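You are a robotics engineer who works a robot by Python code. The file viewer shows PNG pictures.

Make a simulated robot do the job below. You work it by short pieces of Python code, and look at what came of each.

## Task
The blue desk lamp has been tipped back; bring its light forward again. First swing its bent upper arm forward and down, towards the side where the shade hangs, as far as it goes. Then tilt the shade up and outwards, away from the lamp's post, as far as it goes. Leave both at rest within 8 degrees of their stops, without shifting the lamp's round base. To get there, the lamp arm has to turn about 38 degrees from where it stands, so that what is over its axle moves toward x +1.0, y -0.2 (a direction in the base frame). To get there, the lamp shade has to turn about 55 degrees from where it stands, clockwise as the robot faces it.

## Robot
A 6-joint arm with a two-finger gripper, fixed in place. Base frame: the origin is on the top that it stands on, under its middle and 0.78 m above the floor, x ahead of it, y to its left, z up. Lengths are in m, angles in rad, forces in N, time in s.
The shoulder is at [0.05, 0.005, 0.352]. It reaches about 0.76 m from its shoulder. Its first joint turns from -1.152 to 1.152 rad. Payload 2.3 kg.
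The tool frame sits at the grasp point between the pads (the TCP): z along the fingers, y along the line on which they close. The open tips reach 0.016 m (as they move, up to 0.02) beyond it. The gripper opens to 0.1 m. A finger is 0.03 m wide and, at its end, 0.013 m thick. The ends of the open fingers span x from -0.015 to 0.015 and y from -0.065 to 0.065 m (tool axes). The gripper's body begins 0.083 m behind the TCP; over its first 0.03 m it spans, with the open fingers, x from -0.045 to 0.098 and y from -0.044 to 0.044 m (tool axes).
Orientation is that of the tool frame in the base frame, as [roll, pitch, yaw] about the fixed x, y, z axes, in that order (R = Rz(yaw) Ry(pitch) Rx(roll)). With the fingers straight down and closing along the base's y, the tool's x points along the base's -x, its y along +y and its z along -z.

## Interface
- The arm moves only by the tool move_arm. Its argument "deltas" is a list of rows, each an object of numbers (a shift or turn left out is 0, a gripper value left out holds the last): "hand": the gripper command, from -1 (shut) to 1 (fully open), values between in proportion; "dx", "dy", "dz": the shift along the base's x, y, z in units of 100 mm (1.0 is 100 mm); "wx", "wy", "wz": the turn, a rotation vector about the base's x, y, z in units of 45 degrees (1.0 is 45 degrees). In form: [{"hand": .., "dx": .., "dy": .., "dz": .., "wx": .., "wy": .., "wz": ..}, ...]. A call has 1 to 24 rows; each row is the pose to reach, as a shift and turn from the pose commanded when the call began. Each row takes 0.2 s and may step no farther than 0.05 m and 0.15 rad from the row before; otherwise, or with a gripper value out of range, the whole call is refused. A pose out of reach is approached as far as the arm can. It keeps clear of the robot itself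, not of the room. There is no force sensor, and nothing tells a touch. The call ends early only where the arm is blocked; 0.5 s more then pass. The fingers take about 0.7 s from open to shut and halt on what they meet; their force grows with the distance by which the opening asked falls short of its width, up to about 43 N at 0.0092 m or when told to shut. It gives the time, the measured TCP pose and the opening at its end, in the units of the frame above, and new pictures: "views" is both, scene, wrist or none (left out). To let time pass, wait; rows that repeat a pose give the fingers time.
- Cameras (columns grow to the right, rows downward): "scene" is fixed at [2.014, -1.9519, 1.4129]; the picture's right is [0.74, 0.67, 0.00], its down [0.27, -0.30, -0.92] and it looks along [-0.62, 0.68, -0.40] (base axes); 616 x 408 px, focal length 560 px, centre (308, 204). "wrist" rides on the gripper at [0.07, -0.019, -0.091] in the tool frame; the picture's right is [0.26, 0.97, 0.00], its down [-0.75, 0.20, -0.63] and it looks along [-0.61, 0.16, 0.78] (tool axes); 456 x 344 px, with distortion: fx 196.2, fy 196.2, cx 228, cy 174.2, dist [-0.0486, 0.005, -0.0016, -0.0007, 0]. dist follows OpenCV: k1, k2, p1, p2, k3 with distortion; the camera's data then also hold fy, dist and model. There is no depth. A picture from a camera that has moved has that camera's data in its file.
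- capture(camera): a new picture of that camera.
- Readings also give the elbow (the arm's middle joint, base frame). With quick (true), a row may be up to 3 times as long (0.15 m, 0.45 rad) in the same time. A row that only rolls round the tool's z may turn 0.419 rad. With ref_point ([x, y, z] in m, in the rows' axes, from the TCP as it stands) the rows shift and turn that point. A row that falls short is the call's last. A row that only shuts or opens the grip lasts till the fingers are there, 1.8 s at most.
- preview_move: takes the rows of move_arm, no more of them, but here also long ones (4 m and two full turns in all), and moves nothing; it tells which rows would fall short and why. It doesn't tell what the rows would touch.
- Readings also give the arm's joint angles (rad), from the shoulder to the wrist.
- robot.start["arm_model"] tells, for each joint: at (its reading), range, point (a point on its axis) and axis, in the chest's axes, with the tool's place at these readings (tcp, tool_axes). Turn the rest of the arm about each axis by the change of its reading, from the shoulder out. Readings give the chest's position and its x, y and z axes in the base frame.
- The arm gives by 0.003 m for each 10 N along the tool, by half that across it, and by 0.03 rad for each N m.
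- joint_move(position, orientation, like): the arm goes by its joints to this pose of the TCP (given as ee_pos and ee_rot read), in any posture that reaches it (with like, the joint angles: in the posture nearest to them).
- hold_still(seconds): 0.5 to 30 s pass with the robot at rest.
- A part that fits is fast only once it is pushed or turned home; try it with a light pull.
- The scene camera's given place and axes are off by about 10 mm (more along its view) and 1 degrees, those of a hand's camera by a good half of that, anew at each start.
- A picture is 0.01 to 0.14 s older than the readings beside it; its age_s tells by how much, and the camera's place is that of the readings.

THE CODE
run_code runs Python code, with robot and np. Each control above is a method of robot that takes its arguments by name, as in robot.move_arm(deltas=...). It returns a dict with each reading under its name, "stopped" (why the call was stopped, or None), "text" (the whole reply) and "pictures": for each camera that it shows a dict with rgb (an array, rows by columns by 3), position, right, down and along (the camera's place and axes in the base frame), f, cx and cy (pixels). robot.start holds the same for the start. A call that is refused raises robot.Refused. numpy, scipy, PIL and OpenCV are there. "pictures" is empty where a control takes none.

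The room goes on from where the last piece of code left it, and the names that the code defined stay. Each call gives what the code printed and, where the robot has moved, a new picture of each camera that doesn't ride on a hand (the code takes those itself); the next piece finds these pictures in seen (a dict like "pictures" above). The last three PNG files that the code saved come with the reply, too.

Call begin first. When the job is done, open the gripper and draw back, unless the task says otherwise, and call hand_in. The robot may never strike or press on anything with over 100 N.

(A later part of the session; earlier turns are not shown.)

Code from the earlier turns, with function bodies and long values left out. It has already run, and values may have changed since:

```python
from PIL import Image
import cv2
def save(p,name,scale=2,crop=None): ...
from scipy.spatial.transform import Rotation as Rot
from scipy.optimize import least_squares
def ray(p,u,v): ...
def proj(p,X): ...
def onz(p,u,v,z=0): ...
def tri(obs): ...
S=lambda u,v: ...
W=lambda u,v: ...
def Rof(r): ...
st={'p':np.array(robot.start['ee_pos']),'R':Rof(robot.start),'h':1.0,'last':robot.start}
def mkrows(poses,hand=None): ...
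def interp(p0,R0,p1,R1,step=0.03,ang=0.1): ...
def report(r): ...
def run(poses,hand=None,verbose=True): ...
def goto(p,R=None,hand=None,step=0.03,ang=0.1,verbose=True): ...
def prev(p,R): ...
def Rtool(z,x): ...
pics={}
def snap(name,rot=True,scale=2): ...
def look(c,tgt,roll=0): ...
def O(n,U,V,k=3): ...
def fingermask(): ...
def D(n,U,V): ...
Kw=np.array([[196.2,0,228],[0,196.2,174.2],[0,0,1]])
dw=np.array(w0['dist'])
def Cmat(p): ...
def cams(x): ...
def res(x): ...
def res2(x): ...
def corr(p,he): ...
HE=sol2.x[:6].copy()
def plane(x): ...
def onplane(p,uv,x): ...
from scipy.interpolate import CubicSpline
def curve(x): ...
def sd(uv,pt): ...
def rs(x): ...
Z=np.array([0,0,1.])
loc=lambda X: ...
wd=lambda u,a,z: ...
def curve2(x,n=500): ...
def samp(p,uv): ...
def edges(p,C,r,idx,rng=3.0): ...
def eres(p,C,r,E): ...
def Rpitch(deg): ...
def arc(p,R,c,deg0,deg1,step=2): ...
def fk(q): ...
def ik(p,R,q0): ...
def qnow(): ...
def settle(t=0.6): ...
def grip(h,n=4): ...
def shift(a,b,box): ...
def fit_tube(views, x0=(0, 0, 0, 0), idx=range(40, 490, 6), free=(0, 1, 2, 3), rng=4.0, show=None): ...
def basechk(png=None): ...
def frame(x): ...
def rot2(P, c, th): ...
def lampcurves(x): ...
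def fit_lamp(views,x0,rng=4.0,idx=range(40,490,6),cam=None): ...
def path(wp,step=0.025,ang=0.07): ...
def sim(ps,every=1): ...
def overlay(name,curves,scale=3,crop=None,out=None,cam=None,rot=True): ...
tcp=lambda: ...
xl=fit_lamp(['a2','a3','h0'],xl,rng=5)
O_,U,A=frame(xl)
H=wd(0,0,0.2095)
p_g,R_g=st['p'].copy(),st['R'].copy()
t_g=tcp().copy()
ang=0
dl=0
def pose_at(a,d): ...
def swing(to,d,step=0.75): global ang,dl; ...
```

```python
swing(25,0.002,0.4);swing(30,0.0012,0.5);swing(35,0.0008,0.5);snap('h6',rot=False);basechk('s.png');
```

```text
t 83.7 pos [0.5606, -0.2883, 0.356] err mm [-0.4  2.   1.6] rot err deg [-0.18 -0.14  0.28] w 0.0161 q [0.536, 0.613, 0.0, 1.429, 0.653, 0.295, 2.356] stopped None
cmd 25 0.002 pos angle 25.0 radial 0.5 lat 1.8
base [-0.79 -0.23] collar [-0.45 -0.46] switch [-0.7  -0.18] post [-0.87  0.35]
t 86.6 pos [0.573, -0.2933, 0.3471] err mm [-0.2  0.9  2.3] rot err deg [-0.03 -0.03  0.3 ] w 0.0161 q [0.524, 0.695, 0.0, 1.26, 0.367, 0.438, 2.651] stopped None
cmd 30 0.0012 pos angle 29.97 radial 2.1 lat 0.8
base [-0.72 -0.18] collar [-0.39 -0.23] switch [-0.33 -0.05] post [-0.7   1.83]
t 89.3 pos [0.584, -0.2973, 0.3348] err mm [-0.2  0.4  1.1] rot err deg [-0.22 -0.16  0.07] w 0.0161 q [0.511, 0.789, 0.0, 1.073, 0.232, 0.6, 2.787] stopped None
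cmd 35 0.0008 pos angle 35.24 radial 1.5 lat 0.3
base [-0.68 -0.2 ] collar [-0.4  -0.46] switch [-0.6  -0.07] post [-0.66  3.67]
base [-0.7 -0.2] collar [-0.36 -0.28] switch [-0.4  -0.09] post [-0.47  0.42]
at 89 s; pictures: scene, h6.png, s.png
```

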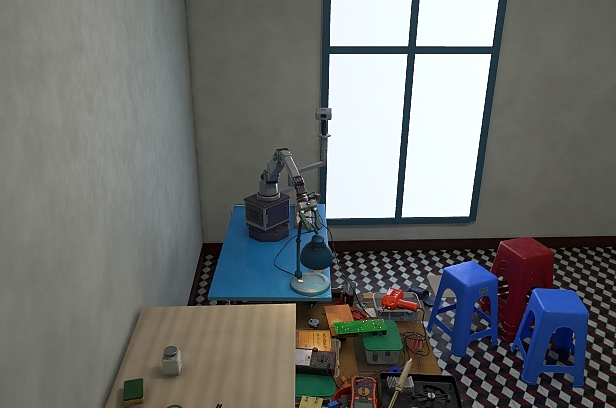

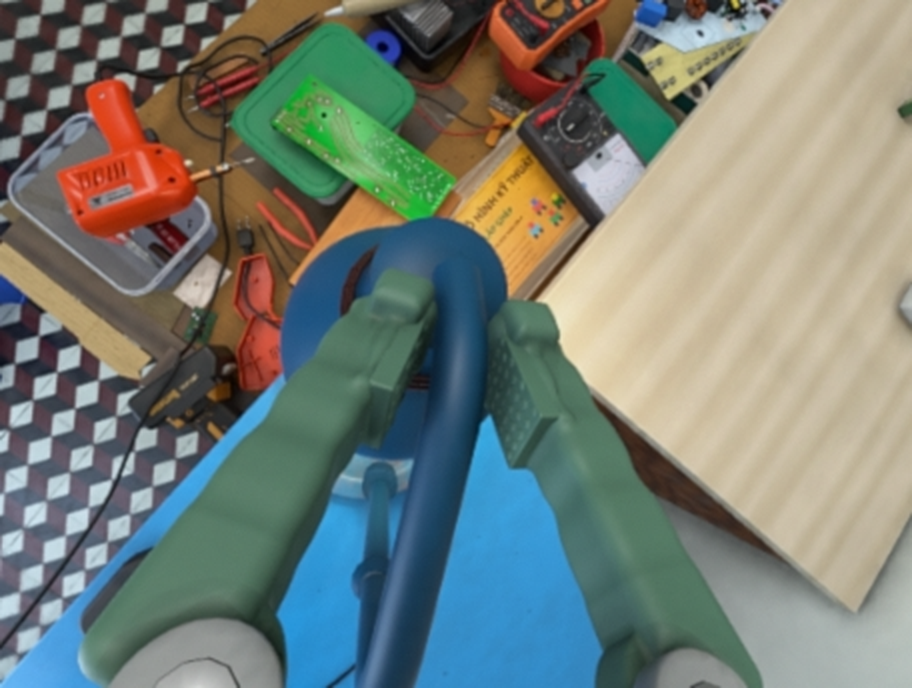

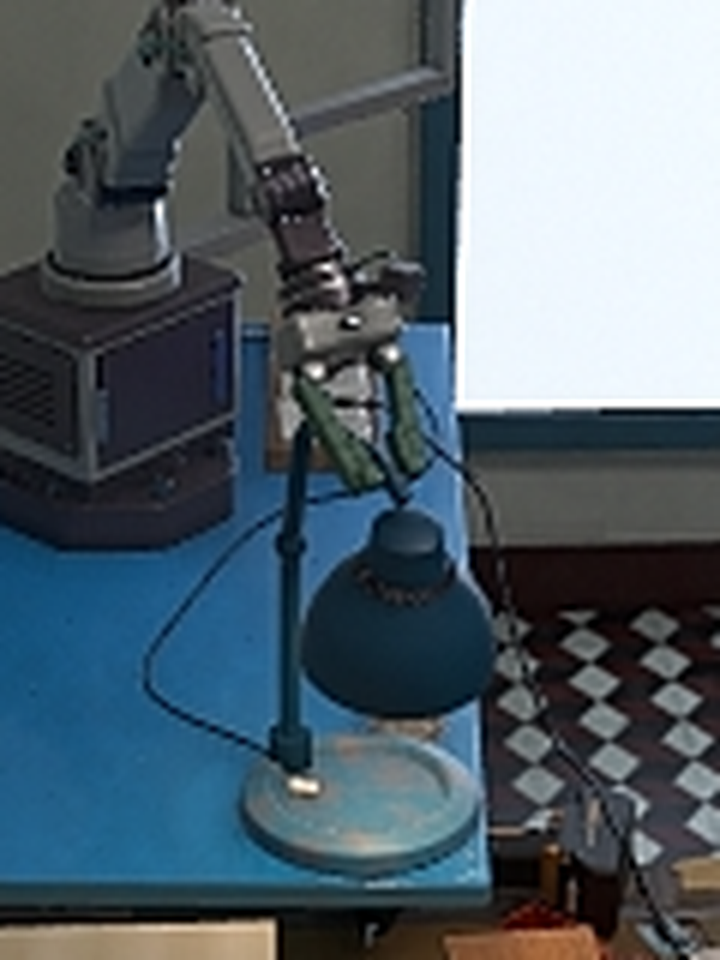

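```python
prevp=pics['h6']
for a in (36,37,38,39):
    swing(a,0.0008,0.5);pn=snap('h7',rot=False)
    print('   foot rel. to hand',shift(prevp,pn,(180,232,200,256)),'hinge',shift(prevp,pn,(173,278,192,300)),'shade',shift(prevp,pn,(136,108,256,135)));prevp=pn
```

```text
t 90.5 pos [0.5861, -0.2968, 0.3331] err mm [-0.2  1.5  1.7] rot err deg [-0.17 -0.45  0.3 ] w 0.0161 q [0.511, 0.81, 0.0, 1.035, 0.223, 0.634, 2.798] stopped None
cmd 36 0.0008 pos angle 36.02 radial 1.7 lat 1.4
base [-0.57 -0.2 ] collar [-0.33 -0.3 ] switch [-0.06 -0.02] post [-0.57  2.79]
   foot rel. to hand [ 0.23 -0.81] hinge [-0.06 -0.04] shade [ 0.17 -0.03]
t 92.0 pos [0.5879, -0.2982, 0.3313] err mm [-0.4  0.8  2.4] rot err deg [-0.13 -0.31  0.13] w 0.0161 q [0.51, 0.833, 0.0, 0.99, 0.202, 0.672, 2.82] stopped None
cmd 37 0.0008 pos angle 36.88 radial 2.1 lat 0.6
base [-0.76 -0.25] collar [-0.5  -0.32] switch [-0.23 -0.03] post [-0.6   2.05]
   foot rel. to hand [ 0.38 -0.9 ] hinge [0.15 0.07] shade [ 0.03 -0.1 ]
t 93.1 pos [0.5895, -0.2981, 0.3275] err mm [-0.8  1.5  1. ] rot err deg [-0.25 -0.54  0.21] w 0.0161 q [0.508, 0.85, 0.0, 0.955, 0.192, 0.7, 2.831] stopped None
cmd 38 0.0008 pos angle 38.07 radial 0.8 lat 1.2
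base [-0.38 -0.14] collar [-0.36 -0.29] switch [-0.88 -0.1 ] post [-0.19  0.44]
   foot rel. to hand [-0.02 -0.25] hinge [-0.1  -0.01] shade [0.01 0.02]
t 94.3 pos [0.5912, -0.2997, 0.3296] err mm [-1.   0.5  5.6] rot err deg [-0.19 -0.7   0.06] w 0.0161 q [0.508, 0.874, 0.0, 0.899, 0.18, 0.747, 2.847] stopped None
cmd 39 0.0008 pos angle 38.0 radial 3.8 lat 0.2
base [-0.48 -0.23] collar [-0.23 -0.47] switch [-0.53 -0.32] post [-0.24 -1.39]
   foot rel. to hand [ 0.13 -0.51] hinge [-0.03 -0.93] shade [ 0.08 -0.89]
at 94 s; pictures: scene, h7.png
```

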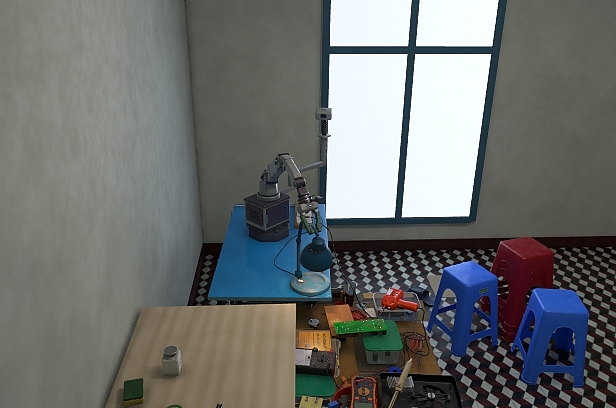

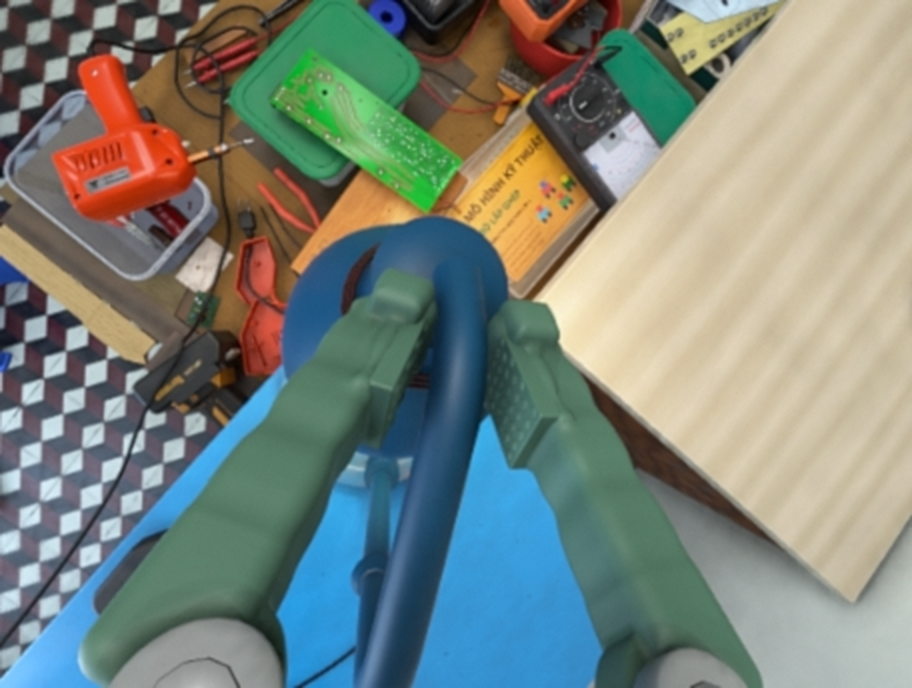

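```python
swing(37.8,0.0003,0.5);grip(-0.62,4);grip(-0.1,3);basechk()
goto(st['p']-st['R'][:,2]*0.04+Z*0.04,step=0.012);basechk('s.png');snap('h8',rot=False)
xl[3]=np.radians(38);C,Pp=lampcurves(xl)
overlay('h8',[(C,'yellow'),(Pp,'yellow')],rot=False)
```

```text
t 95.6 pos [0.5902, -0.2986, 0.3289] err mm [-0.   1.   1.6] rot err deg [-0.12 -0.31  0.3 ] w 0.0161 q [0.508, 0.853, 0.0, 0.948, 0.192, 0.705, 2.831] stopped None
cmd 37.8 0.0003 pos angle 37.91 radial 2.3 lat 0.9
base [-0.56 -0.2 ] collar [-0.25 -0.3 ] switch [-0.41 -0.13] post [-0.17  0.44]
t 96.5 pos [0.5896, -0.2999, 0.3262] err mm [-0.6 -0.3 -1.1] rot err deg [-0.17 -0.29 -0.19] w 0.019 q [0.508, 0.857, 0.0, 0.949, 0.185, 0.698, 2.841] stopped None
t 97.5 pos [0.5896, -0.2999, 0.3262] err mm [-0.6 -0.3 -1.1] rot err deg [-0.17 -0.29 -0.19] w 0.0448 q [0.508, 0.857, 0.0, 0.951, 0.185, 0.698, 2.841] stopped None
base [-0.49 -0.16] collar [-0.19 -0.55] switch [-0.15 -0.15] post [-0.11  0.19]
t 99.4 pos [0.566, -0.2916, 0.3992] err mm [-1.2  0.7  0. ] rot err deg [-0.17 -0.29 -0.19] w 0.0448 q [0.518, 0.719, 0.0, 0.918, 0.162, 0.866, 2.871] stopped None
base [-0.51 -0.18] collar [-0.23 -0.36] switch [-0.09 -0.06] post [-0.15  1.77]
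at 99 s; pictures: scene, s.png, h8.png
```

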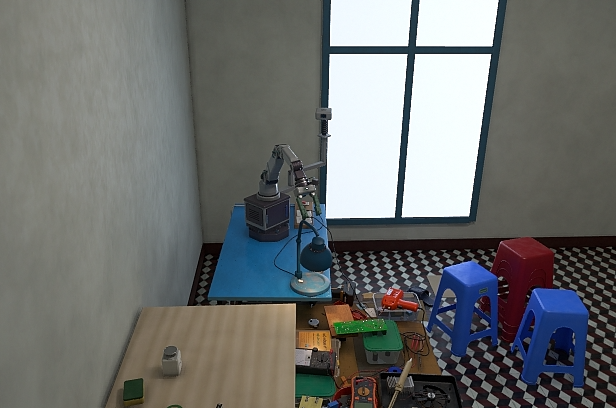

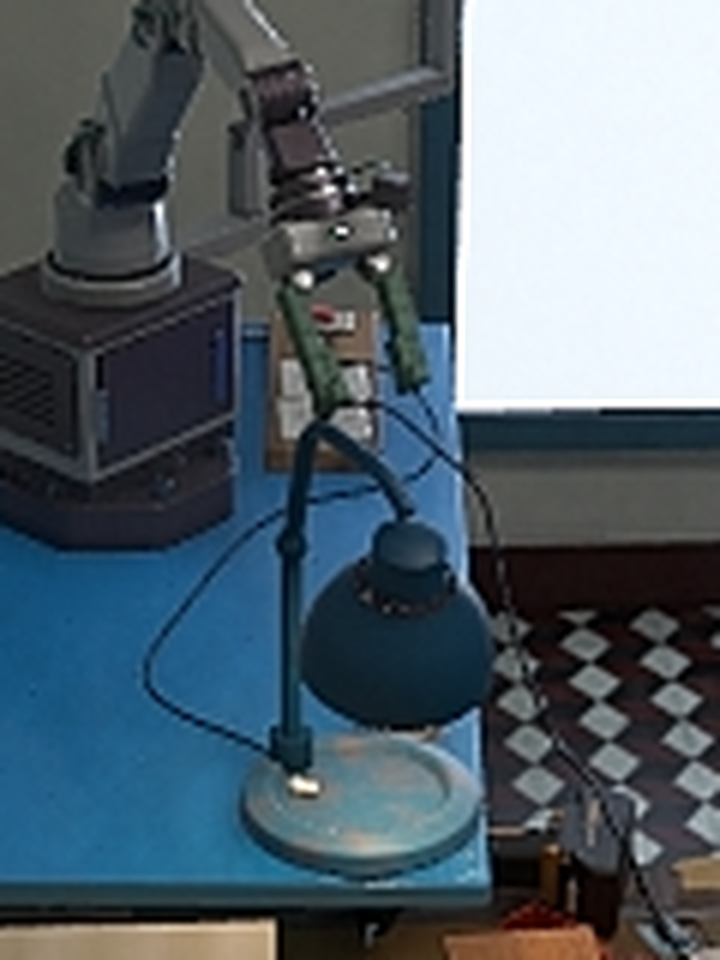

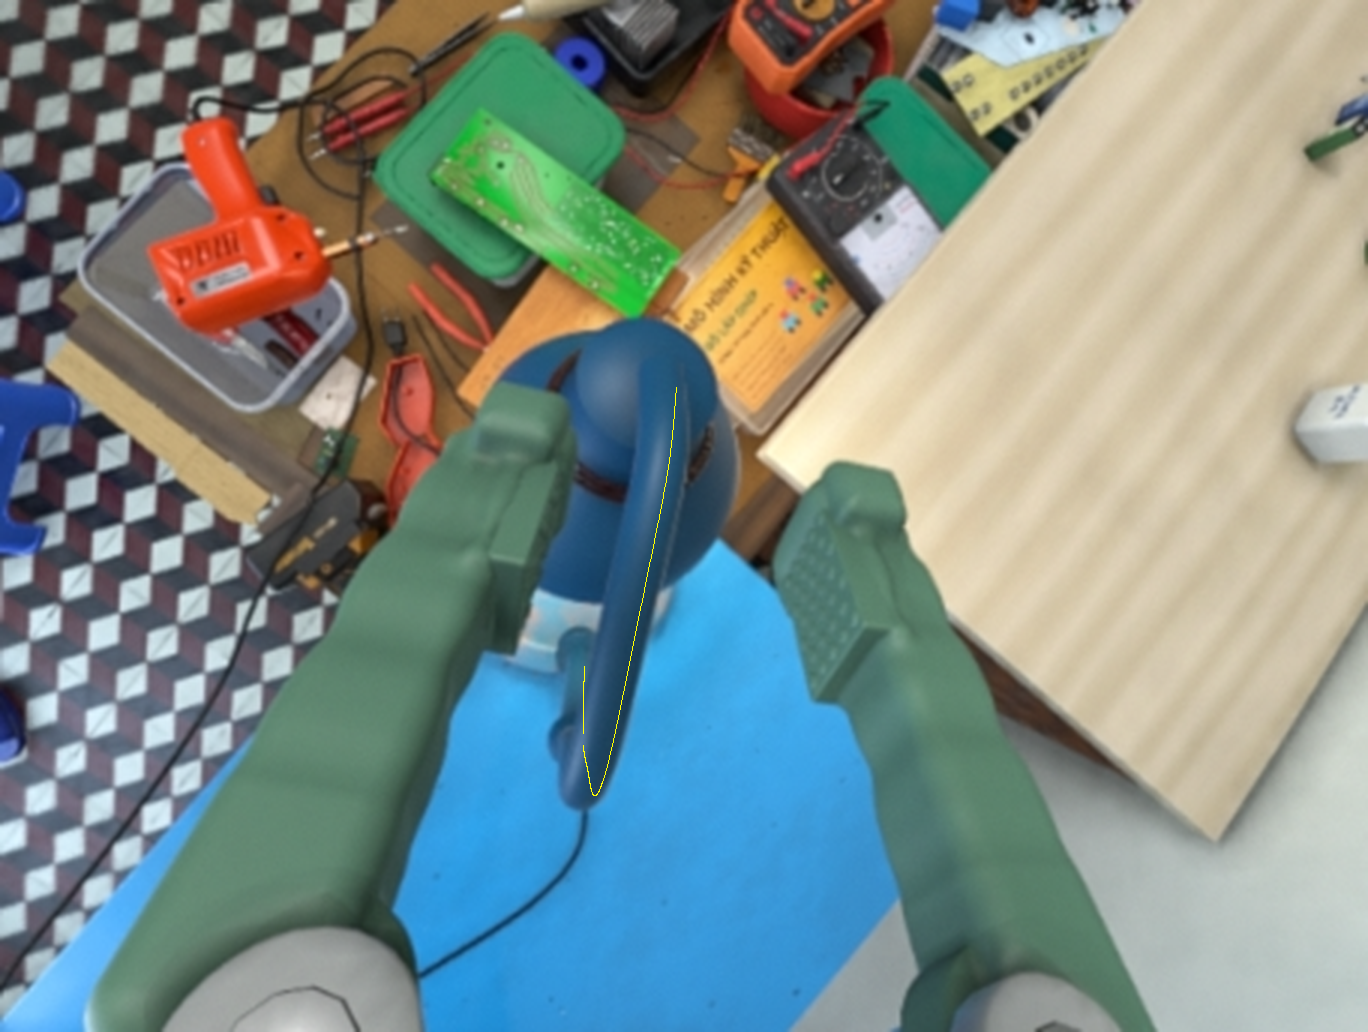

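```python
pA,RA=look((0.42,-0.01,0.33),(0.56,-0.28,0.22));pB,RB=look((0.57,0.02,0.28),(0.57,-0.28,0.20))
wp=[(np.array([0.47,-0.17,0.44]),Rtool([0.25,-0.15,-1],[0.3,1,0])),(pA,RA)]
ps=path(wp+[(pB,RB)],0.06,0.2);sim(ps);print(robot.preview_move(deltas=mkrows(ps))['text'])
```

```text
0 [0.51 0.69 0.93 0.17 0.93 2.69] 0.0 [0.103 0.01  0.404] wrist [-0.019  0.005  0.578]
1 [0.5  0.66 0.95 0.17 0.99 2.53] 0.0 [0.089 0.019 0.408] wrist [-0.025  0.011  0.588]
2 [0.49 0.62 0.97 0.16 1.05 2.37] 0.0 [0.074 0.029 0.413] wrist [-0.031  0.019  0.597]
3 [0.47 0.59 0.99 0.14 1.1  2.22] 0.0 [0.06  0.039 0.417] wrist [-0.037  0.028  0.607]
4 [0.45 0.56 1.   0.11 1.16 2.08] 0.0 [0.046 0.048 0.422] wrist [-0.043  0.04   0.616]
5 [0.42 0.53 1.02 0.07 1.21 1.95] 0.0 [0.031 0.058 0.426] wrist [-0.048  0.053  0.624]
6 [0.39 0.5  1.04 0.03 1.25 1.81] 0.0 [0.017 0.068 0.431] wrist [-0.055  0.067  0.632]
7 [ 0.36  0.47  1.07 -0.01  1.29  1.68] 0.0 [0.002 0.077 0.435] wrist [-0.062  0.084  0.638]
8 [ 0.32  0.44  1.1  -0.06  1.33  1.56] 0.0 [-0.012  0.087  0.44 ] wrist [-0.07   0.101  0.644]
9 [ 0.25  0.4   1.32 -0.18  1.15  1.55] 0.0 [-0.017  0.102  0.402] wrist [-0.077  0.134  0.604]
10 [ 0.17  0.4   1.49 -0.32  0.99  1.59] 0.0 [-0.021  0.117  0.365] wrist [-0.086  0.166  0.562]
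11 [ 0.09  0.43  1.64 -0.5   0.85  1.68] 0.0 [-0.026  0.132  0.327] wrist [-0.097  0.196  0.518]
12 [ 0.02  0.49  1.75 -0.72  0.76  1.83] 0.0 [-0.031  0.148  0.29 ] wrist [-0.109  0.225  0.472]
13 [-0.02  0.66  1.51 -0.71  0.92  1.96] 0.0 [-0.     0.162  0.276] wrist [-0.068  0.256  0.455]
14 [-0.04  0.85  1.2  -0.68  1.12  2.03] 0.0 [0.03  0.177 0.263] wrist [-0.024  0.285  0.438]
15 [-0.06  1.12  0.7  -0.64  1.4   2.03] 0.0 [0.06  0.192 0.249] wrist [0.021 0.311 0.421]
every row is in reach
at 99 s; pictures: scene
```

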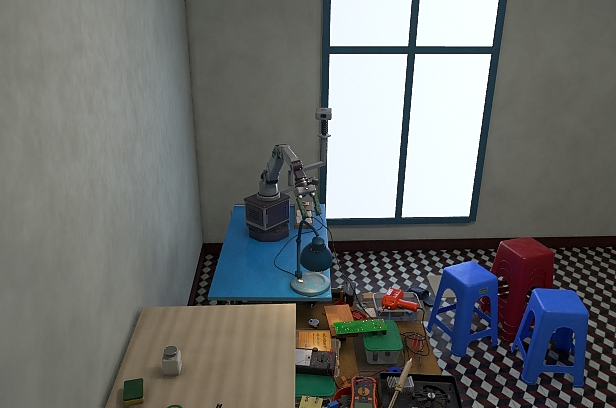

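```python
run(path(wp,0.025,0.08),hand=1.0);settle();snap('b3',scale=3)
goto(pB,RB,step=0.02);settle();snap('b2',scale=3)
xl=fit_lamp(['b2','b3','h8'],xl,rng=5);C,Pp=lampcurves(xl)
overlay('b3',[(C,'yellow'),(Pp,'yellow')]);overlay('b2',[(C,'yellow'),(Pp,'yellow')])
```

```text
t 106.4 pos [0.4712, -0.1052, 0.2898] err mm [ 0.4  1.5 -0.1] rot err deg [ 0.08  0.14 -0.03] w 0.0999 q [0.017, 0.49, 0.0, 1.745, -0.721, 0.763, 1.833] stopped None
t 107.0 pos [0.4714, -0.1052, 0.2899] err mm [0.6 1.5 0. ] rot err deg [ 0.03  0.13 -0.14] w 0.0999 q [0.019, 0.49, 0.0, 1.744, -0.717, 0.763, 1.831] stopped None
t 108.6 pos [0.5706, -0.0938, 0.2497] err mm [ 0.1 -1.5  0.2] rot err deg [ 0.14  0.05 -0.24] w 0.0999 q [-0.056, 1.122, 0.0, 0.702, -0.639, 1.398, 2.03] stopped None
t 109.2 pos [0.5708, -0.0939, 0.2501] err mm [ 0.3 -1.6  0.6] rot err deg [ 0.21 -0.12 -0.02] w 0.0999 q [-0.056, 1.119, 0.0, 0.709, -0.641, 1.393, 2.032] stopped None
['b2', 'b3', 'h8'] du,da mm [-5.1  5. ] yaw -3.5 arm 38.72 n [(111, 38), (105, 38), (59, 10)] med 0.47
at 109 s; pictures: scene, b3.png, b2.png
```

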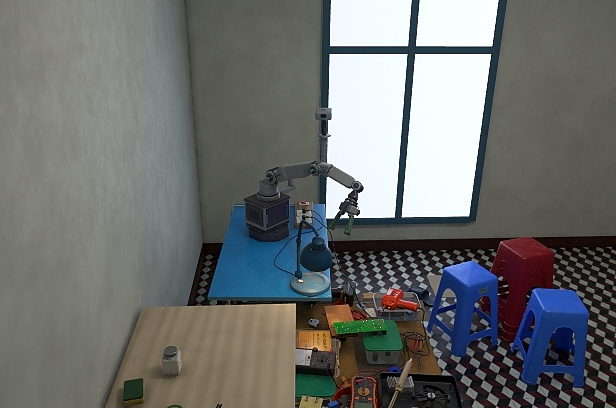

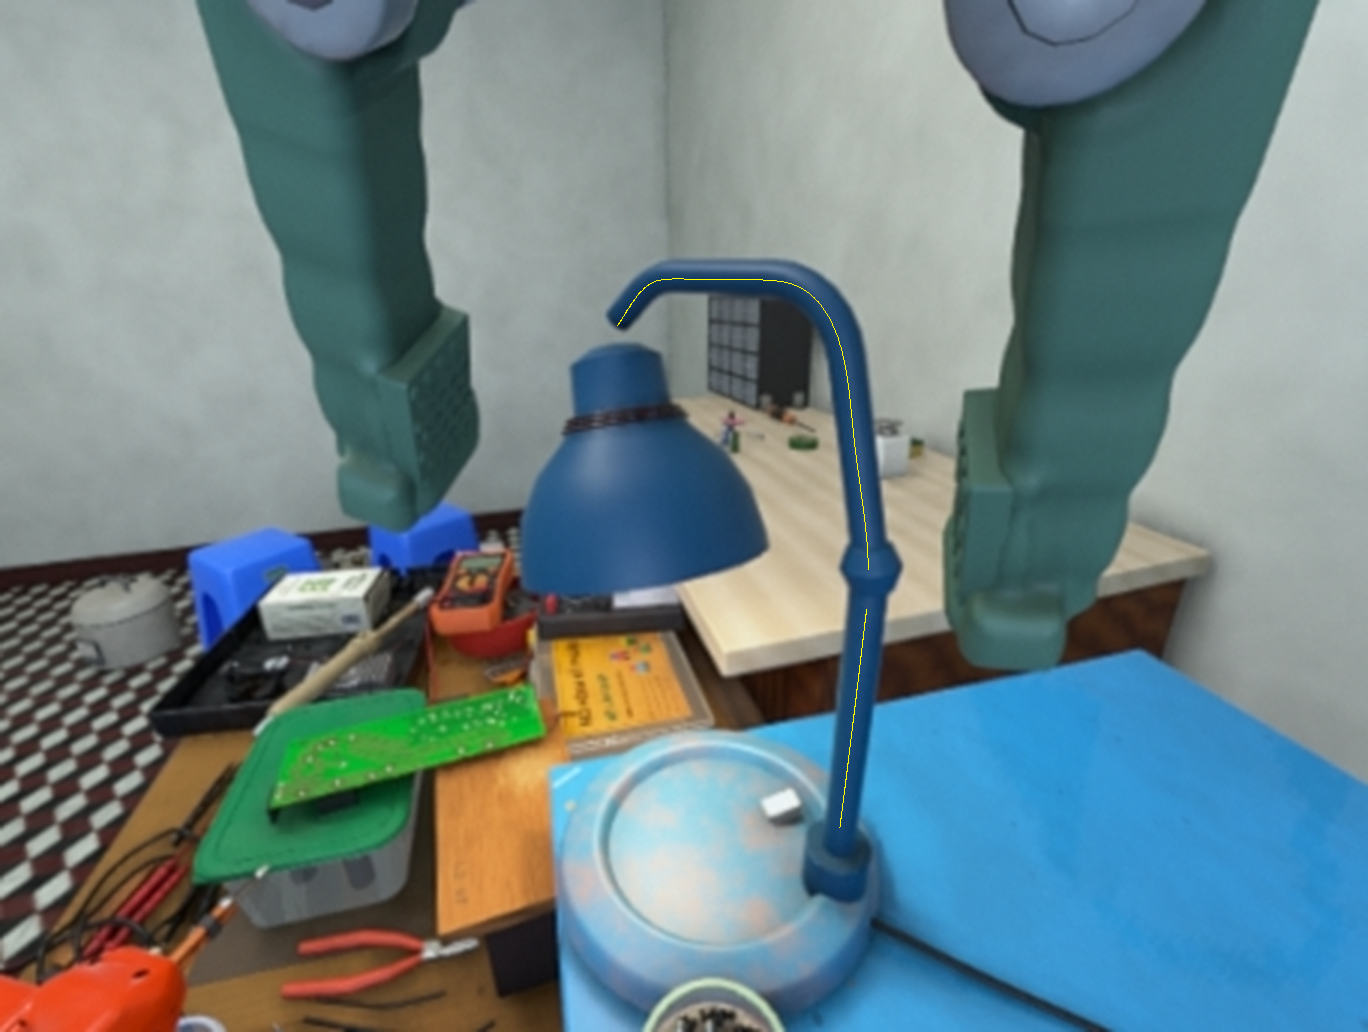

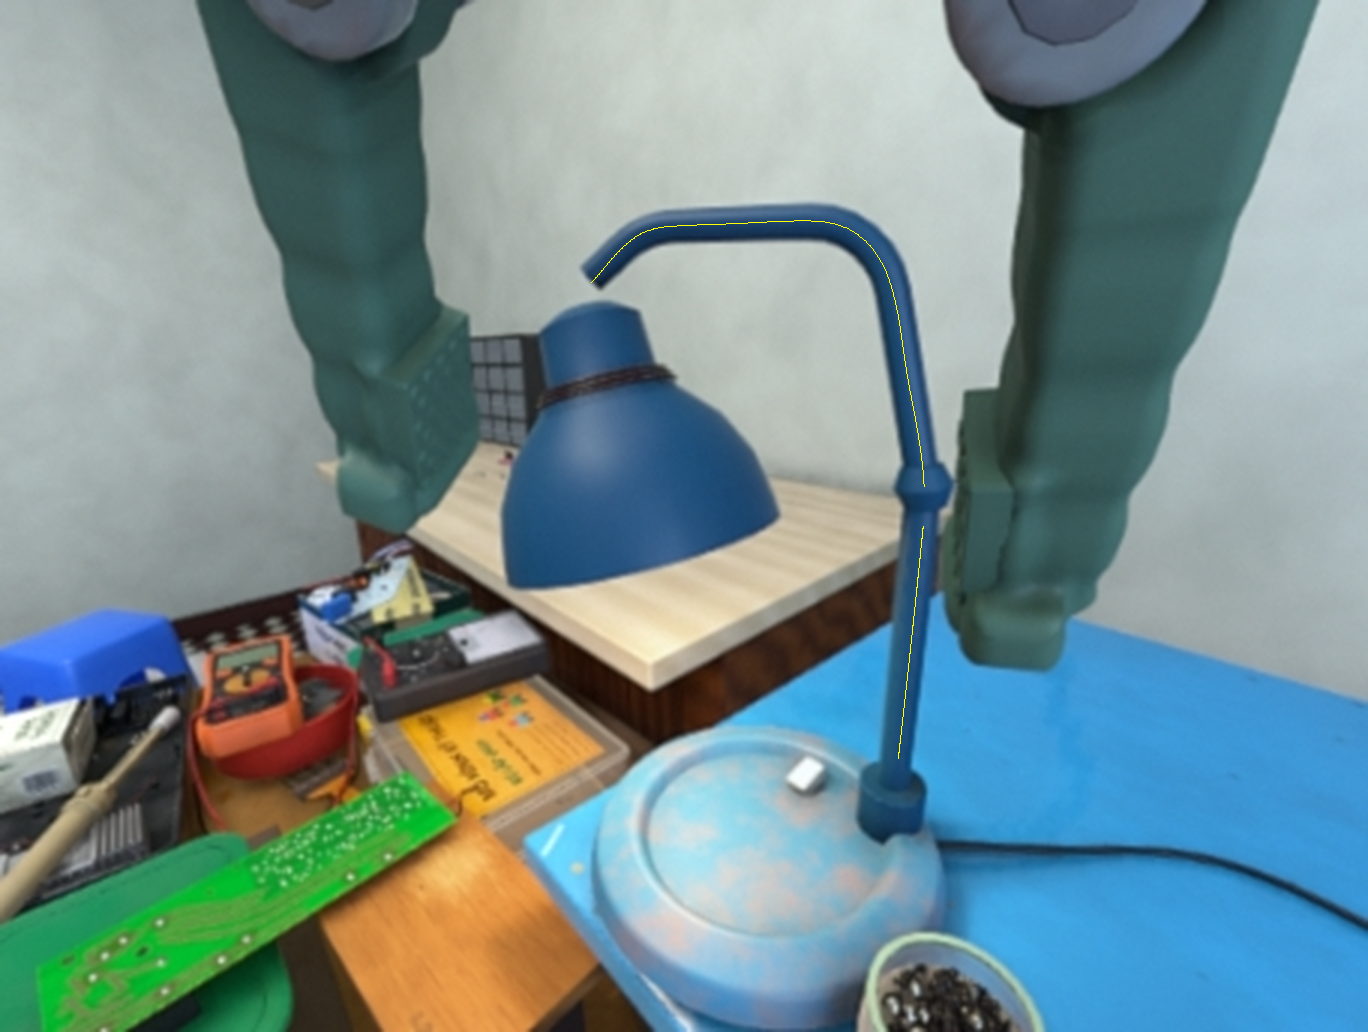

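```python
O_,U,A=frame(xl);H=wd(0,0,0.2095)
sil={'b2':dict(bowl=[(530,420),(512,460),(502,510),(503,560),(530,588),(580,584),(650,569),(720,547),(765,526),(777,503),(755,455),(725,417),(690,392)],cap=[(541,335),(543,370),(560,313),(600,301),(640,312),(648,340)]),
'b3':dict(bowl=[(555,448),(533,485),(522,530),(523,575),(560,595),(620,593),(690,580),(745,562),(767,540),(755,495),(728,457),(700,432)],cap=[(570,372),(574,405),(590,351),(625,342),(660,353),(667,390)])}
sk=np.array([0,0.008,0.042,0.050,0.065,0.085,0.11,1.0])
def shade_axis(y,fr=None):
    o,u,a=fr or (O_,U,A);return o+u*y[0]+a*y[1]+Z*y[2],u*np.sin(y[3])-Z*np.cos(y[3])
def prof(z,part):
    if part=='cap': return np.array([[0,0],[0,z[0]],[0.007,z[1]],[0.042,z[2]],[0.042,0]])
    s=np.linspace(0.046,z[3],14);r=CubicSpline([0.046,0.065,0.095,z[3]],z[4:8])(s)
    return np.r_[[[0.046,0]],np.c_[s,r],[[z[3],0]]]
def rings(y,z,part,fr=None,n=72):
    o,d=shade_axis(y,fr);a=(fr or (O_,U,A))[2];e=np.cross(d,a);th=np.linspace(0,2*np.pi,n+1)
    return [o+d*s+r*(np.outer(np.cos(th),e)+np.outer(np.sin(th),a)) for s,r in prof(z,part)[1:-1]]
from scipy.spatial import ConvexHull
def hull_eq(cam,y,z,part,fr=None):
    X=np.concatenate(rings(y,z,part,fr))-cam['position'];Y=X@Cmat(cam);xy=Y[:,:2]/Y[:,2:];h=ConvexHull(xy);return h.equations,xy[h.vertices]
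def und(uv): return cv2.undistortPointsIter(np.array(uv,float).reshape(-1,1,2),Kw,dw,None,None,(3,50,1e-8))[:,0]
def silres(cam,y,z,part,uv,fr=None):
    eq,_=hull_eq(cam,y,z,part,fr);return (und(uv)@eq[:,:2].T+eq[:,2]).max(1)*196.2
ca={n:corr(pics[n],HE) for n in pics}
def rr(v):
    return np.concatenate([silres(ca[n],v[:4],v[4:],part,[D(n,*c)[1] for c in pts]) for n in sil for part,pts in sil[n].items()]+[[v[1]/0.002]])
f=least_squares(rr,[0.17,0,0.29,-0.25,0.02,0.027,0.028,0.135,0.035,0.055,0.072,0.08],x_scale=0.01);print(f.x,np.degrees(f.x[3]),np.round(f.fun,1))
ys,zs=f.x[:4],f.x[4:];ys0=ys.copy()
print('tube end',loc(C[-1]));print(prof(zs,'bowl'))
overlay('b2',[(r,'yellow') for r in rings(ys,zs,'bowl')[::4]+rings(ys,zs,'bowl')[-1:]+rings(ys,zs,'cap')],crop=(400,150,1000,700))
```

```text
[ 0.1699  0.0036  0.2948 -0.2168  0.0084  0.0259  0.0288  0.1228  0.0344
  0.0529  0.0687  0.0749] -12.422449559884228 [ 0.9  0.1 -0.6 -0.7  0.7  0.1 -0.5 -0.4  0.3  0.7  0.6  0.5 -0.4 -0.6
  0.7  0.  -0.2  0.3  0.   0.4  0.8  0.6  0.   0.  -0.1 -0.   0.6 -0.8
 -0.4 -1.1 -1.4 -0.3 -0.5  0.   0.2  0.5 -0.2  1.8]
tube end [0.1677 0.     0.3057]
[[0.046  0.    ]
 [0.046  0.0344]
 [0.0519 0.041 ]
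 [0.0578 0.0468]
 [0.0637 0.0519]
 [0.0696 0.0562]
 [0.0755 0.06  ]
 [0.0814 0.0632]
 [0.0873 0.0659]
 [0.0932 0.0681]
 [0.0991 0.07  ]
 [0.105  0.0716]
 [0.111  0.0729]
 [0.1169 0.074 ]
 [0.1228 0.0749]
 [0.1228 0.    ]]
at 109 s; pictures: b2.png
```

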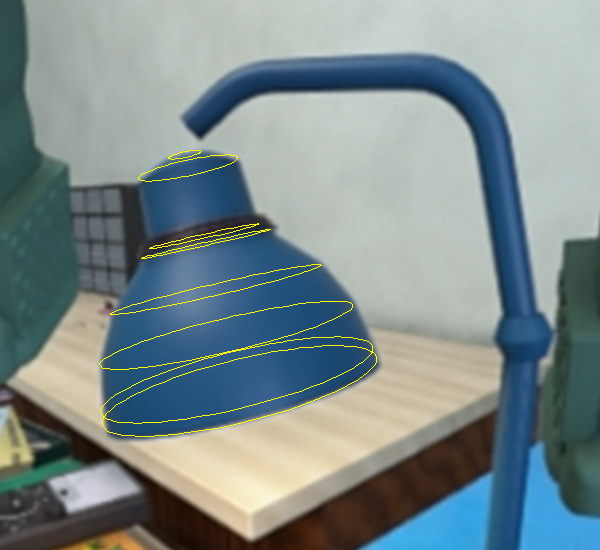

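```python
piv=np.array([0.169,0.301])
def shade_y(th,y0=None,pv=None): # th: tilt from its start, rad
    y0=ys0 if y0 is None else y0;pv=piv if pv is None else pv
    t=rot2(y0[[0,2]],pv,-th);return np.array([t[0],y0[1],t[1],y0[3]+th])
pr=np.r_[[[0,0],[0,0.01],[0.007,0.026],[0.04,0.029],[0.04,0.033]],prof(zs,'bowl')[1:]]
from matplotlib.path import Path as MP
def shade_sd(X,y):
    o,d=shade_axis(y);e=X-o;s=e@d;r=np.linalg.norm(e-np.outer(s,d),axis=1);P=np.c_[s,r]
    a=pr[:-1];b=pr[1:];t=np.clip(((P[:,None]-a)*(b-a)).sum(2)/((b-a)**2).sum(1),0,1)
    dist=np.linalg.norm(P[:,None]-a-t[...,None]*(b-a),axis=2).min(1)
    return np.where(MP(pr).contains_points(P),-dist,dist),s
def box(x0,x1,y0,y1,z,n=7): 
    g=np.linspace(0,1,n);return np.array([(x0+(x1-x0)*i,y0+(y1-y0)*j,z) for i in g for j in g if i in(0,1) or j in(0,1)])
fing=np.concatenate([box(-.010,.010,-.010,.010,0.019),box(-.013,.013,-.013,.013,0.014)]+[box(-.015,.015,-w_,w_,z) for z,w_ in zip(np.linspace(0.008,-0.083,12),np.linspace(0.016,0.05,12))])
body=np.concatenate([box(-.045,.098,-.05,.05,z,12) for z in(-.083,-.1,-.12,-.15)])
def Rpush(phi,pit):
    phi,pit=np.radians([phi,pit]);hz=U*np.cos(phi)-A*np.sin(phi);n=U*np.sin(phi)+A*np.cos(phi)
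    return Rtool(hz*np.cos(pit)-Z*np.sin(pit),n)
def push_pose(deg,R,gap=0.0,y=None):
    y=shade_y(np.radians(deg)) if y is None else y
    o,d=shade_axis(y);e=np.cross(d,A);e*=np.sign(e@U)
    sc=np.interp(deg,[0,55,70],[0.078,0.112,0.112])
    tipoff=R@np.array([0.012,0,0.016])
    lo_,hi_=0.03,0.14
    for i in range(22):
        m=(lo_+hi_)/2;p=o+d*sc-e*m-tipoff
        if shade_sd(p+fing@R.T,y)[0].min()>gap: hi_=m
        else: lo_=m
    return p,y
def lampclear(X):
    L=np.r_[C[::5],Pp[::10]];return np.linalg.norm(X[:,None]-L,axis=2).min()-0.012
Rp=Rpush(42,14);q=np.array([0.3,0.8,1.4,-1.5,0.7,3.0]);q=np.array([0.3,0.8,1.4,1.5,-0.7,0])
for q in (np.array([0.3,0.8,1.4,-1.8,0.7,0.3]),):
  for deg in (0,10,20,30,40,50,55,60):
    p,y=push_pose(deg,Rp);sdv,s_=shade_sd(p+fing@Rp.T,y);i=np.argmin(sdv)
    q,e=ik(p,Rp,q)
    print(deg,np.round(loc(p),3),'contact',fing[i],'s',round(s_[i],3),'a',round(loc(p+Rp@fing[i])[1],3),'body-shade',round(shade_sd(p+body@Rp.T,y)[0].min(),3),'post',round(lampclear(p+np.r_[fing,body]@Rp.T),3),np.round(q,2),round(e,4))
print(qnow())
```

```text
Traceback (most recent call last):
  File "code38", line 6, in <module>
    from matplotlib.path import Path as MP
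ModuleNotFoundError: No module named 'matplotlib'
at 109 s; pictures: none, as the robot has not moved
```

```python
def shade_sd(X,y):
    o,d=shade_axis(y);e=X-o;s=e@d;r=np.linalg.norm(e-np.outer(s,d),axis=1);P=np.c_[s,r]
    a=pr[:-1];b=pr[1:];t=np.clip(((P[:,None]-a)*(b-a)).sum(2)/((b-a)**2).sum(1),0,1)
    dist=np.linalg.norm(P[:,None]-a-t[...,None]*(b-a),axis=2).min(1)
    ins=(s>0)&(s<pr[-1,0])&(r<np.interp(s,pr[1:-1,0]+np.arange(len(pr)-2)*1e-7,pr[1:-1,1]))
    return np.where(ins,-dist,dist),s
def box(x0,x1,y0,y1,z,n=7): 
    g=np.linspace(0,1,n);return np.array([(x0+(x1-x0)*i,y0+(y1-y0)*j,z) for i in g for j in g if i in(0,1) or j in(0,1)])
fing=np.concatenate([box(-.010,.010,-.010,.010,0.019),box(-.013,.013,-.013,.013,0.014)]+[box(-.015,.015,-w_,w_,z) for z,w_ in zip(np.linspace(0.008,-0.083,12),np.linspace(0.016,0.05,12))])
body=np.concatenate([box(-.045,.098,-.05,.05,z,12) for z in(-.083,-.1,-.12,-.15)])
def Rpush(phi,pit):
    phi,pit=np.radians([phi,pit]);hz=U*np.cos(phi)-A*np.sin(phi);n=U*np.sin(phi)+A*np.cos(phi)
    return Rtool(hz*np.cos(pit)-Z*np.sin(pit),n)
def push_pose(deg,R,gap=0.0,y=None):
    y=shade_y(np.radians(deg)) if y is None else y
    o,d=shade_axis(y);e=np.cross(d,A);e*=np.sign(e@U)
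    sc=np.interp(deg,[0,55,70],[0.078,0.112,0.112])
    tipoff=R@np.array([0.012,0,0.016])
    lo_,hi_=0.03,0.14
    for i in range(22):
        m=(lo_+hi_)/2;p=o+d*sc-e*m-tipoff
        if shade_sd(p+fing@R.T,y)[0].min()>gap: hi_=m
        else: lo_=m
    return p,y
def lampclear(X):
    L=np.r_[C[::5],Pp[::10]];return np.linalg.norm(X[:,None]-L,axis=2).min()-0.012
Rp=Rpush(42,14)
for q in (np.array([0.3,0.8,1.4,-1.8,0.7,0.3]),):
  for deg in (0,10,20,30,40,50,55,60):
    p,y=push_pose(deg,Rp);sdv,s_=shade_sd(p+fing@Rp.T,y);i=np.argmin(sdv)
    q,e=ik(p,Rp,q)
    print(deg,np.round(loc(p),3),'contact',fing[i],'s',round(s_[i],3),'a',round(loc(p+Rp@fing[i])[1],3),'body-shade',round(shade_sd(p+body@Rp.T,y)[0].min(),3),'post',round(lampclear(p+np.r_[fing,body]@Rp.T),3),np.round(q,2),round(e,4))
print(qnow(),pr)
```

```text
0 [0.068 0.005 0.237] contact [ 0.01  -0.01   0.019] s 0.088 a 0.002 body-shade 0.079 post 0.01 [ 0.21  0.96  1.77 -2.18  1.07 -1.91] 0.0
10 [0.08  0.005 0.218] contact [ 0.01  -0.01   0.019] s 0.095 a 0.002 body-shade 0.084 post 0.014 [ 0.21  1.04  1.69 -2.18  1.06 -1.92] 0.0
20 [0.097 0.005 0.201] contact [ 0.01   -0.0033  0.019 ] s 0.094 a 0.001 body-shade 0.087 post 0.005 [ 0.22  1.11  1.57 -2.17  1.04 -1.95] 0.0
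30 [0.114 0.005 0.186] contact [0.01  0.01  0.019] s 0.089 a -0.001 body-shade 0.082 post 0.015 [ 0.22  1.19  1.45 -2.14  1.01 -2.  ] 0.0
40 [0.135 0.005 0.175] contact [0.01  0.01  0.019] s 0.096 a -0.001 body-shade 0.074 post 0.03 [ 0.23  1.27  1.29 -2.11  0.97 -2.08] 0.0
50 [0.158 0.005 0.167] contact [0.013 0.013 0.014] s 0.099 a 0.004 body-shade 0.064 post 0.046 [ 0.23  1.35  1.1  -2.04  0.92 -2.19] 0.0
55 [0.171 0.005 0.165] contact [0.013 0.013 0.014] s 0.103 a 0.004 body-shade 0.059 post 0.056 [ 0.23  1.4   0.99 -2.    0.89 -2.26] 0.0
60 [0.182 0.005 0.166] contact [0.015 0.016 0.008] s 0.1 a 0.008 body-shade 0.055 post 0.062 [ 0.23  1.44  0.88 -1.95  0.86 -2.35] 0.0
[-0.056  1.119  0.709 -0.641  1.393  2.032] [[0.     0.    ]
 [0.     0.01  ]
 [0.007  0.026 ]
 [0.04   0.029 ]
 [0.04   0.033 ]
 [0.046  0.0344]
 [0.0519 0.041 ]
 [0.0578 0.0468]
 [0.0637 0.0519]
 [0.0696 0.0562]
 [0.0755 0.06  ]
 [0.0814 0.0632]
 [0.0873 0.0659]
 [0.0932 0.0681]
 [0.0991 0.07  ]
 [0.105  0.0716]
 [0.111  0.0729]
 [0.1169 0.074 ]
 [0.1228 0.0749]
 [0.1228 0.    ]]
at 109 s; pictures: none, as the robot has not moved
```

```python
Rat=lambda deg:Rpush(np.interp(deg,[0,25,55,65],[60,58,45,42]),14)
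q=np.array([0.21,0.96,1.77,-2.18,1.07,-1.91])
for deg in (0,10,20,30,40,50,55,60):
    Rp=Rat(deg);p,y=push_pose(deg,Rp);sdv,s_=shade_sd(p+fing@Rp.T,y);i=np.argmin(sdv)
    q,e=ik(p,Rp,q)
    print(deg,np.round(loc(p),3),'s',round(s_[i],3),'a',round(loc(p+Rp@fing[i])[1],3),'body-shade',round(shade_sd(p+body@Rp.T,y)[0].min(),3),'post',round(lampclear(p+np.r_[fing,body]@Rp.T),3),np.round(q,2),round(e,4))
R0=Rat(0);p0,_=push_pose(0,R0,gap=0.012);pre=p0-R0[:,2]*0.04+A*0.07
pm=np.array([0.50,-0.06,0.34]);Rm=Rtool([0.35,-0.55,-0.7],st['R'][:,0])
rz=lambda a:Rot.from_rotvec([0,0,a]).as_matrix()
wp=[(pm,Rm),(pm,Rm@rz(-1.6)),(pm,Rm@rz(-3.2)),(pm,Rtool([0.35,-0.55,-0.7],R0[:,0])),(pre,R0)]
ps=path(wp,0.06,0.4);sim(ps);print(len(ps),robot.preview_move(deltas=mkrows(ps))['text'])
print([ (round(lampclear(p+np.r_[fing,body]@R.T),3),round(shade_sd(p+np.r_[fing,body]@R.T,ys0)[0].min(),3)) for p,R in ps+interp(pre,R0,p0,R0,0.015)])
```

```text
0 [0.069 0.011 0.237] s 0.09 a 0.009 body-shade 0.067 post 0.024 [ 0.13  1.07  1.44 -1.7   1.18 -2.21] 0.0
10 [0.081 0.011 0.218] s 0.096 a 0.008 body-shade 0.069 post 0.036 [ 0.13  1.15  1.36 -1.71  1.16 -2.22] 0.0
20 [0.099 0.011 0.201] s 0.101 a 0.002 body-shade 0.069 post 0.034 [ 0.14  1.23  1.24 -1.72  1.14 -2.26] 0.0
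30 [0.117 0.01  0.187] s 0.088 a -0.002 body-shade 0.069 post 0.038 [ 0.16  1.3   1.14 -1.75  1.1  -2.28] 0.0
40 [0.136 0.008 0.175] s 0.092 a 0.003 body-shade 0.066 post 0.047 [ 0.18  1.35  1.08 -1.82  1.04 -2.28] 0.0
50 [0.159 0.007 0.167] s 0.099 a 0.003 body-shade 0.06 post 0.057 [ 0.2   1.4   0.98 -1.88  0.96 -2.32] 0.0
55 [0.171 0.006 0.165] s 0.103 a 0.003 body-shade 0.057 post 0.061 [ 0.22  1.43  0.91 -1.9   0.91 -2.35] 0.0
60 [0.182 0.006 0.166] s 0.1 a 0.008 body-shade 0.054 post 0.066 [ 0.23  1.46  0.84 -1.9   0.87 -2.39] 0.0
0 [-0.1   0.75  1.31 -0.77  1.07  2.24] 0.0 [0.02  0.192 0.295] wrist [-0.057  0.3    0.461]
1 [-0.15  0.47  1.67 -0.93  0.89  2.41] 0.0 [-0.019  0.197  0.34 ] wrist [-0.131  0.289  0.496]
2 [-0.15  0.47  1.67 -0.93  0.89  2.09] 0.0 [-0.019  0.197  0.34 ] wrist [-0.131  0.289  0.496]
3 [-0.15  0.47  1.67 -0.93  0.89  1.77] 0.0 [-0.019  0.197  0.34 ] wrist [-0.131  0.289  0.496]
4 [-0.15  0.47  1.67 -0.93  0.89  1.45] 0.0 [-0.019  0.197  0.34 ] wrist [-0.131  0.289  0.496]
5 [-0.15  0.47  1.67 -0.93  0.89  1.13] 0.0 [-0.019  0.197  0.34 ] wrist [-0.131  0.289  0.496]
6 [-0.15  0.47  1.67 -0.93  0.89  0.81] 0.0 [-0.019  0.197  0.34 ] wrist [-0.131  0.289  0.496]
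7 [-0.15  0.47  1.67 -0.93  0.89  0.49] 0.0 [-0.019  0.197  0.34 ] wrist [-0.131  0.289  0.496]
8 [-0.15  0.47  1.67 -0.93  0.89  0.17] 0.0 [-0.019  0.197  0.34 ] wrist [-0.131  0.289  0.496]
9 [-0.15  0.47  1.67 -0.93  0.89 -0.15] 0.0 [-0.019  0.197  0.34 ] wrist [-0.131  0.289  0.496]
10 [-0.15  0.47  1.67 -0.93  0.89 -0.47] 0.0 [-0.019  0.197  0.34 ] wrist [-0.131  0.289  0.496]
11 [-0.15  0.47  1.67 -0.93  0.89 -0.79] 0.0 [-0.019  0.197  0.34 ] wrist [-0.131  0.289  0.496]
12 [-0.15  0.47  1.67 -0.93  0.89 -1.18] 0.0 [-0.019  0.197  0.34 ] wrist [-0.131  0.289  0.496]
13 [-0.15  0.47  1.67 -0.93  0.89 -1.56] 0.0 [-0.019  0.197  0.34 ] wrist [-0.131  0.289  0.496]
14 [-0.15  0.47  1.67 -0.93  0.89 -1.95] 0.0 [-0.019  0.197  0.34 ] wrist [-0.131  0.289  0.496]
15 [-0.15  0.47  1.67 -0.93  0.89 -2.34] 0.0 [-0.019  0.197  0.34 ] wrist [-0.131  0.289  0.496]
16 [-0.15  0.47  1.67 -0.93  0.89 -2.72] 0.0 [-0.019  0.197  0.34 ] wrist [-0.131  0.289  0.496]
17 [-0.15  0.63  1.66 -1.19  0.99 -2.49] 0.0 [-0.     0.169  0.31 ] wrist [-0.114  0.298  0.437]
18 [-0.13  0.82  1.6  -1.38  1.14 -2.32] 0.0 [0.018 0.142 0.28 ] wrist [-0.092  0.3    0.371]
19 [-0.1   1.04  1.45 -1.51  1.31 -2.24] 0.0 [0.037 0.115 0.25 ] wrist [-0.066  0.294  0.301]
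20 would fall short: row 12, 13, 14, 15, 16, 17, 18, 19, 20 (row 12: joint 6 at its end (1 is at the shoulder); short by 0.002 m and 2.112 rad; another posture of the arm reaches the last pose)
[(np.float64(0.16), np.float64(0.159)), (np.float64(0.171), np.float64(0.206)), (np.float64(0.17), np.float64(0.206)), (np.float64(0.169), np.float64(0.205)), (np.float64(0.17), np.float64(0.205)), (np.float64(0.172), np.float64(0.205)), (np.float64(0.171), np.float64(0.206)), (np.float64(0.17), np.float64(0.205)), (np.float64(0.17), np.float64(0.205)), (np.float64(0.171), np.float64(0.205)), (np.float64(0.173), np.float64(0.205)), (np.float64(0.171), np.float64(0.206)), (np.float64(0.17), np.float64(0.205)), (np.float64(0.17), np.float64(0.205)), (np.float64(0.172), np.float64(0.205)), (np.float64(0.171), np.float64(0.206)), (np.float64(0.17), np.float64(0.205)), (np.float64(0.136), np.float64(0.163)), (np.float64(0.107), np.float64(0.12)), (np.float64(0.083), np.float64(0.075)), (np.float64(0.072), np.float64(0.064)), (np.float64(0.061), np.float64(0.054)), (np.float64(0.05), np.float64(0.045)), (np.float64(0.04), np.float64(0.036)), (np.float64(0.031), np.float64(0.028)), (np.float64(0.025), np.float64(0.021)), (np.float64(0.019), np.float64(0.016)), (np.float64(0.014), np.float64(0.012))]
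at 109 s; pictures: scene
```

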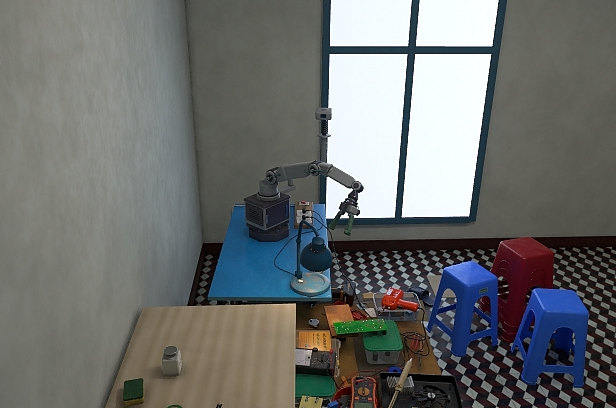

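```python
for a,b in wp[:4]:
    ps=interp(st['p'],st['R'],a,b,0.025,0.12);t=robot.preview_move(deltas=mkrows(ps))['text']
    if 'every row' not in t: print(t);break
    run(ps,hand=-1.0)
else:
    goto(pre,R0,step=0.015,ang=0.06);settle();snap('c0')
    def shadecurves(y,col='yellow'): return [(r,col) for r in rings(y,zs,'bowl')[-1:]+rings(y,zs,'cap')[1:]]
    overlay('c0',[(C,'yellow'),(Pp,'yellow')]+shadecurves(ys0)+[(tcp()[None],'white')],rot=False,scale=2)
```

```text
t 110.6 pos [0.5007, -0.0612, 0.339] err mm [ 0.7 -1.2 -1. ] rot err deg [ 0.11 -0.17  0.33] w 0.0002 q [-0.145, 0.469, 0.0, 1.672, -0.93, 0.885, 2.412] stopped None
t 113.8 pos [0.4988, -0.0605, 0.3403] err mm [-1.2 -0.5  0.3] rot err deg [-0.02  0.37  0.08] w 0.0002 q [-0.147, 0.471, 0.0, 1.672, -0.925, 0.892, 0.808] stopped None
t 117.1 pos [0.4993, -0.0611, 0.3402] err mm [-0.7 -1.1  0.2] rot err deg [-0.27  0.16 -0.07] w 0.0002 q [-0.148, 0.473, 0.0, 1.669, -0.932, 0.895, -0.787] stopped None
t 120.8 pos [0.4988, -0.0609, 0.3397] err mm [-1.2 -0.9 -0.3] rot err deg [-0.04  0.    0.18] w 0.0002 q [-0.147, 0.469, 0.0, 1.676, -0.932, 0.888, -2.723] stopped None
t 123.4 pos [0.5265, -0.1567, 0.2497] err mm [-1.  -1.3  0.1] rot err deg [ 0.02 -0.11  0.17] w 0.0002 q [-0.094, 1.035, 0.0, 1.468, -1.518, 1.304, -2.229] stopped None
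t 124.0 pos [0.5264, -0.1566, 0.2494] err mm [-1.1 -1.2 -0.2] rot err deg [0.05 0.01 0.11] w 0.0002 q [-0.094, 1.037, 0.0, 1.468, -1.517, 1.304, -2.231] stopped None
at 124 s; pictures: scene, c0.png
```

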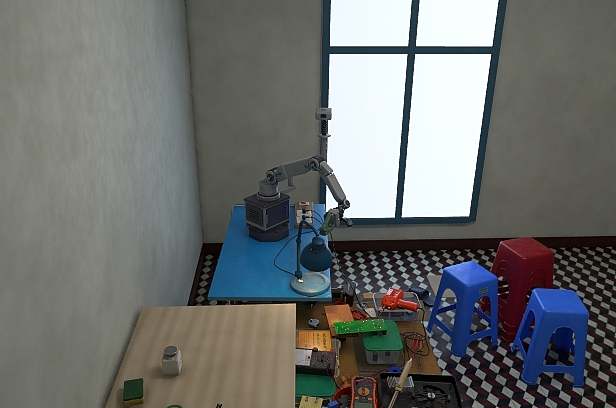

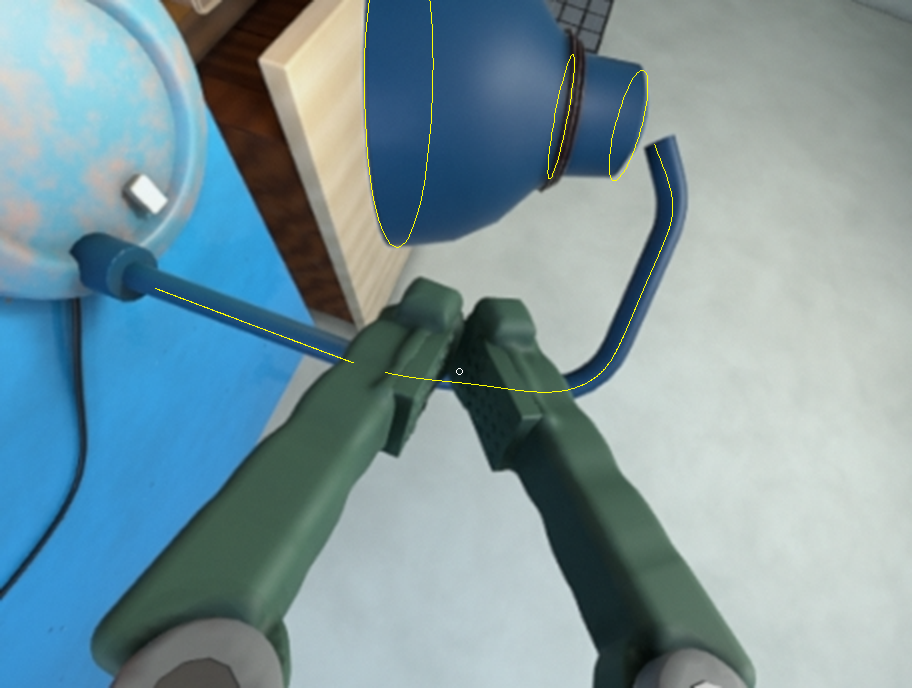

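```python
fing=np.concatenate([box(-.010,.010,-.014,.014,0.019),box(-.013,.013,-.017,.017,0.014)]+[box(-.015,.015,-w_,w_,z) for z,w_ in zip(np.linspace(0.008,-0.083,12),np.linspace(0.02,0.05,12))])
def show(name,y,extra=[]):
    overlay(name,[(C,'yellow'),(Pp,'yellow')]+shadecurves(y)+extra,rot=False,scale=2)
    Image.open(name+'.png').rotate(90,expand=True).save(name+'.png')
p0,_=push_pose(0,R0,gap=0.008);goto(p0,R0,step=0.012);settle();snap('c1');show('c1',ys0);basechk()
sd_=0
def push(to,step=1.0):
    global sd_
    n=int(np.ceil(abs(to-sd_)/step));ps=[]
    for d in np.linspace(sd_,to,n+1)[(0 if sd_==0 else 1):]:
        R=Rat(d);ps.append((push_pose(d,R)[0],R))
    if sd_==0: ps=interp(st['p'],st['R'],*ps[0],0.002)+ps[1:]
    run(ps,verbose=False);sd_=to;settle(0.5);basechk()
push(5);snap('c2');show('c2',shade_y(np.radians(5)))
```

```text
t 126.1 pos [0.5151, -0.2597, 0.2396] err mm [-1.3  1.   0.3] rot err deg [0.16 0.03 0.11] w 0.0002 q [0.122, 1.04, 0.0, 1.52, -1.716, 1.182, -2.166] stopped None
t 126.7 pos [0.5154, -0.2593, 0.2398] err mm [-1.   1.4  0.5] rot err deg [ 0.   -0.06  0.23] w 0.0002 q [0.122, 1.04, 0.0, 1.518, -1.716, 1.182, -2.166] stopped None
base [-0.54 -0.14] collar [-0.28 -0.32] switch [-0.84 -0.09] post [-0.22  0.74]
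t 129.6 pos [0.5292, -0.2661, 0.2265] err mm [-0.9 -0.8 -0.8] rot err deg [ 0.18 -0.08  0.28] w 0.0002 q [0.129, 1.105, 0.0, 1.422, -1.716, 1.169, -2.199] stopped None
base [-0.57 -0.11] collar [-0.27 -0.41] switch [-0.51 -0.09] post [-0.08  0.05]
at 130 s; pictures: scene, c1.png, c2.png
```

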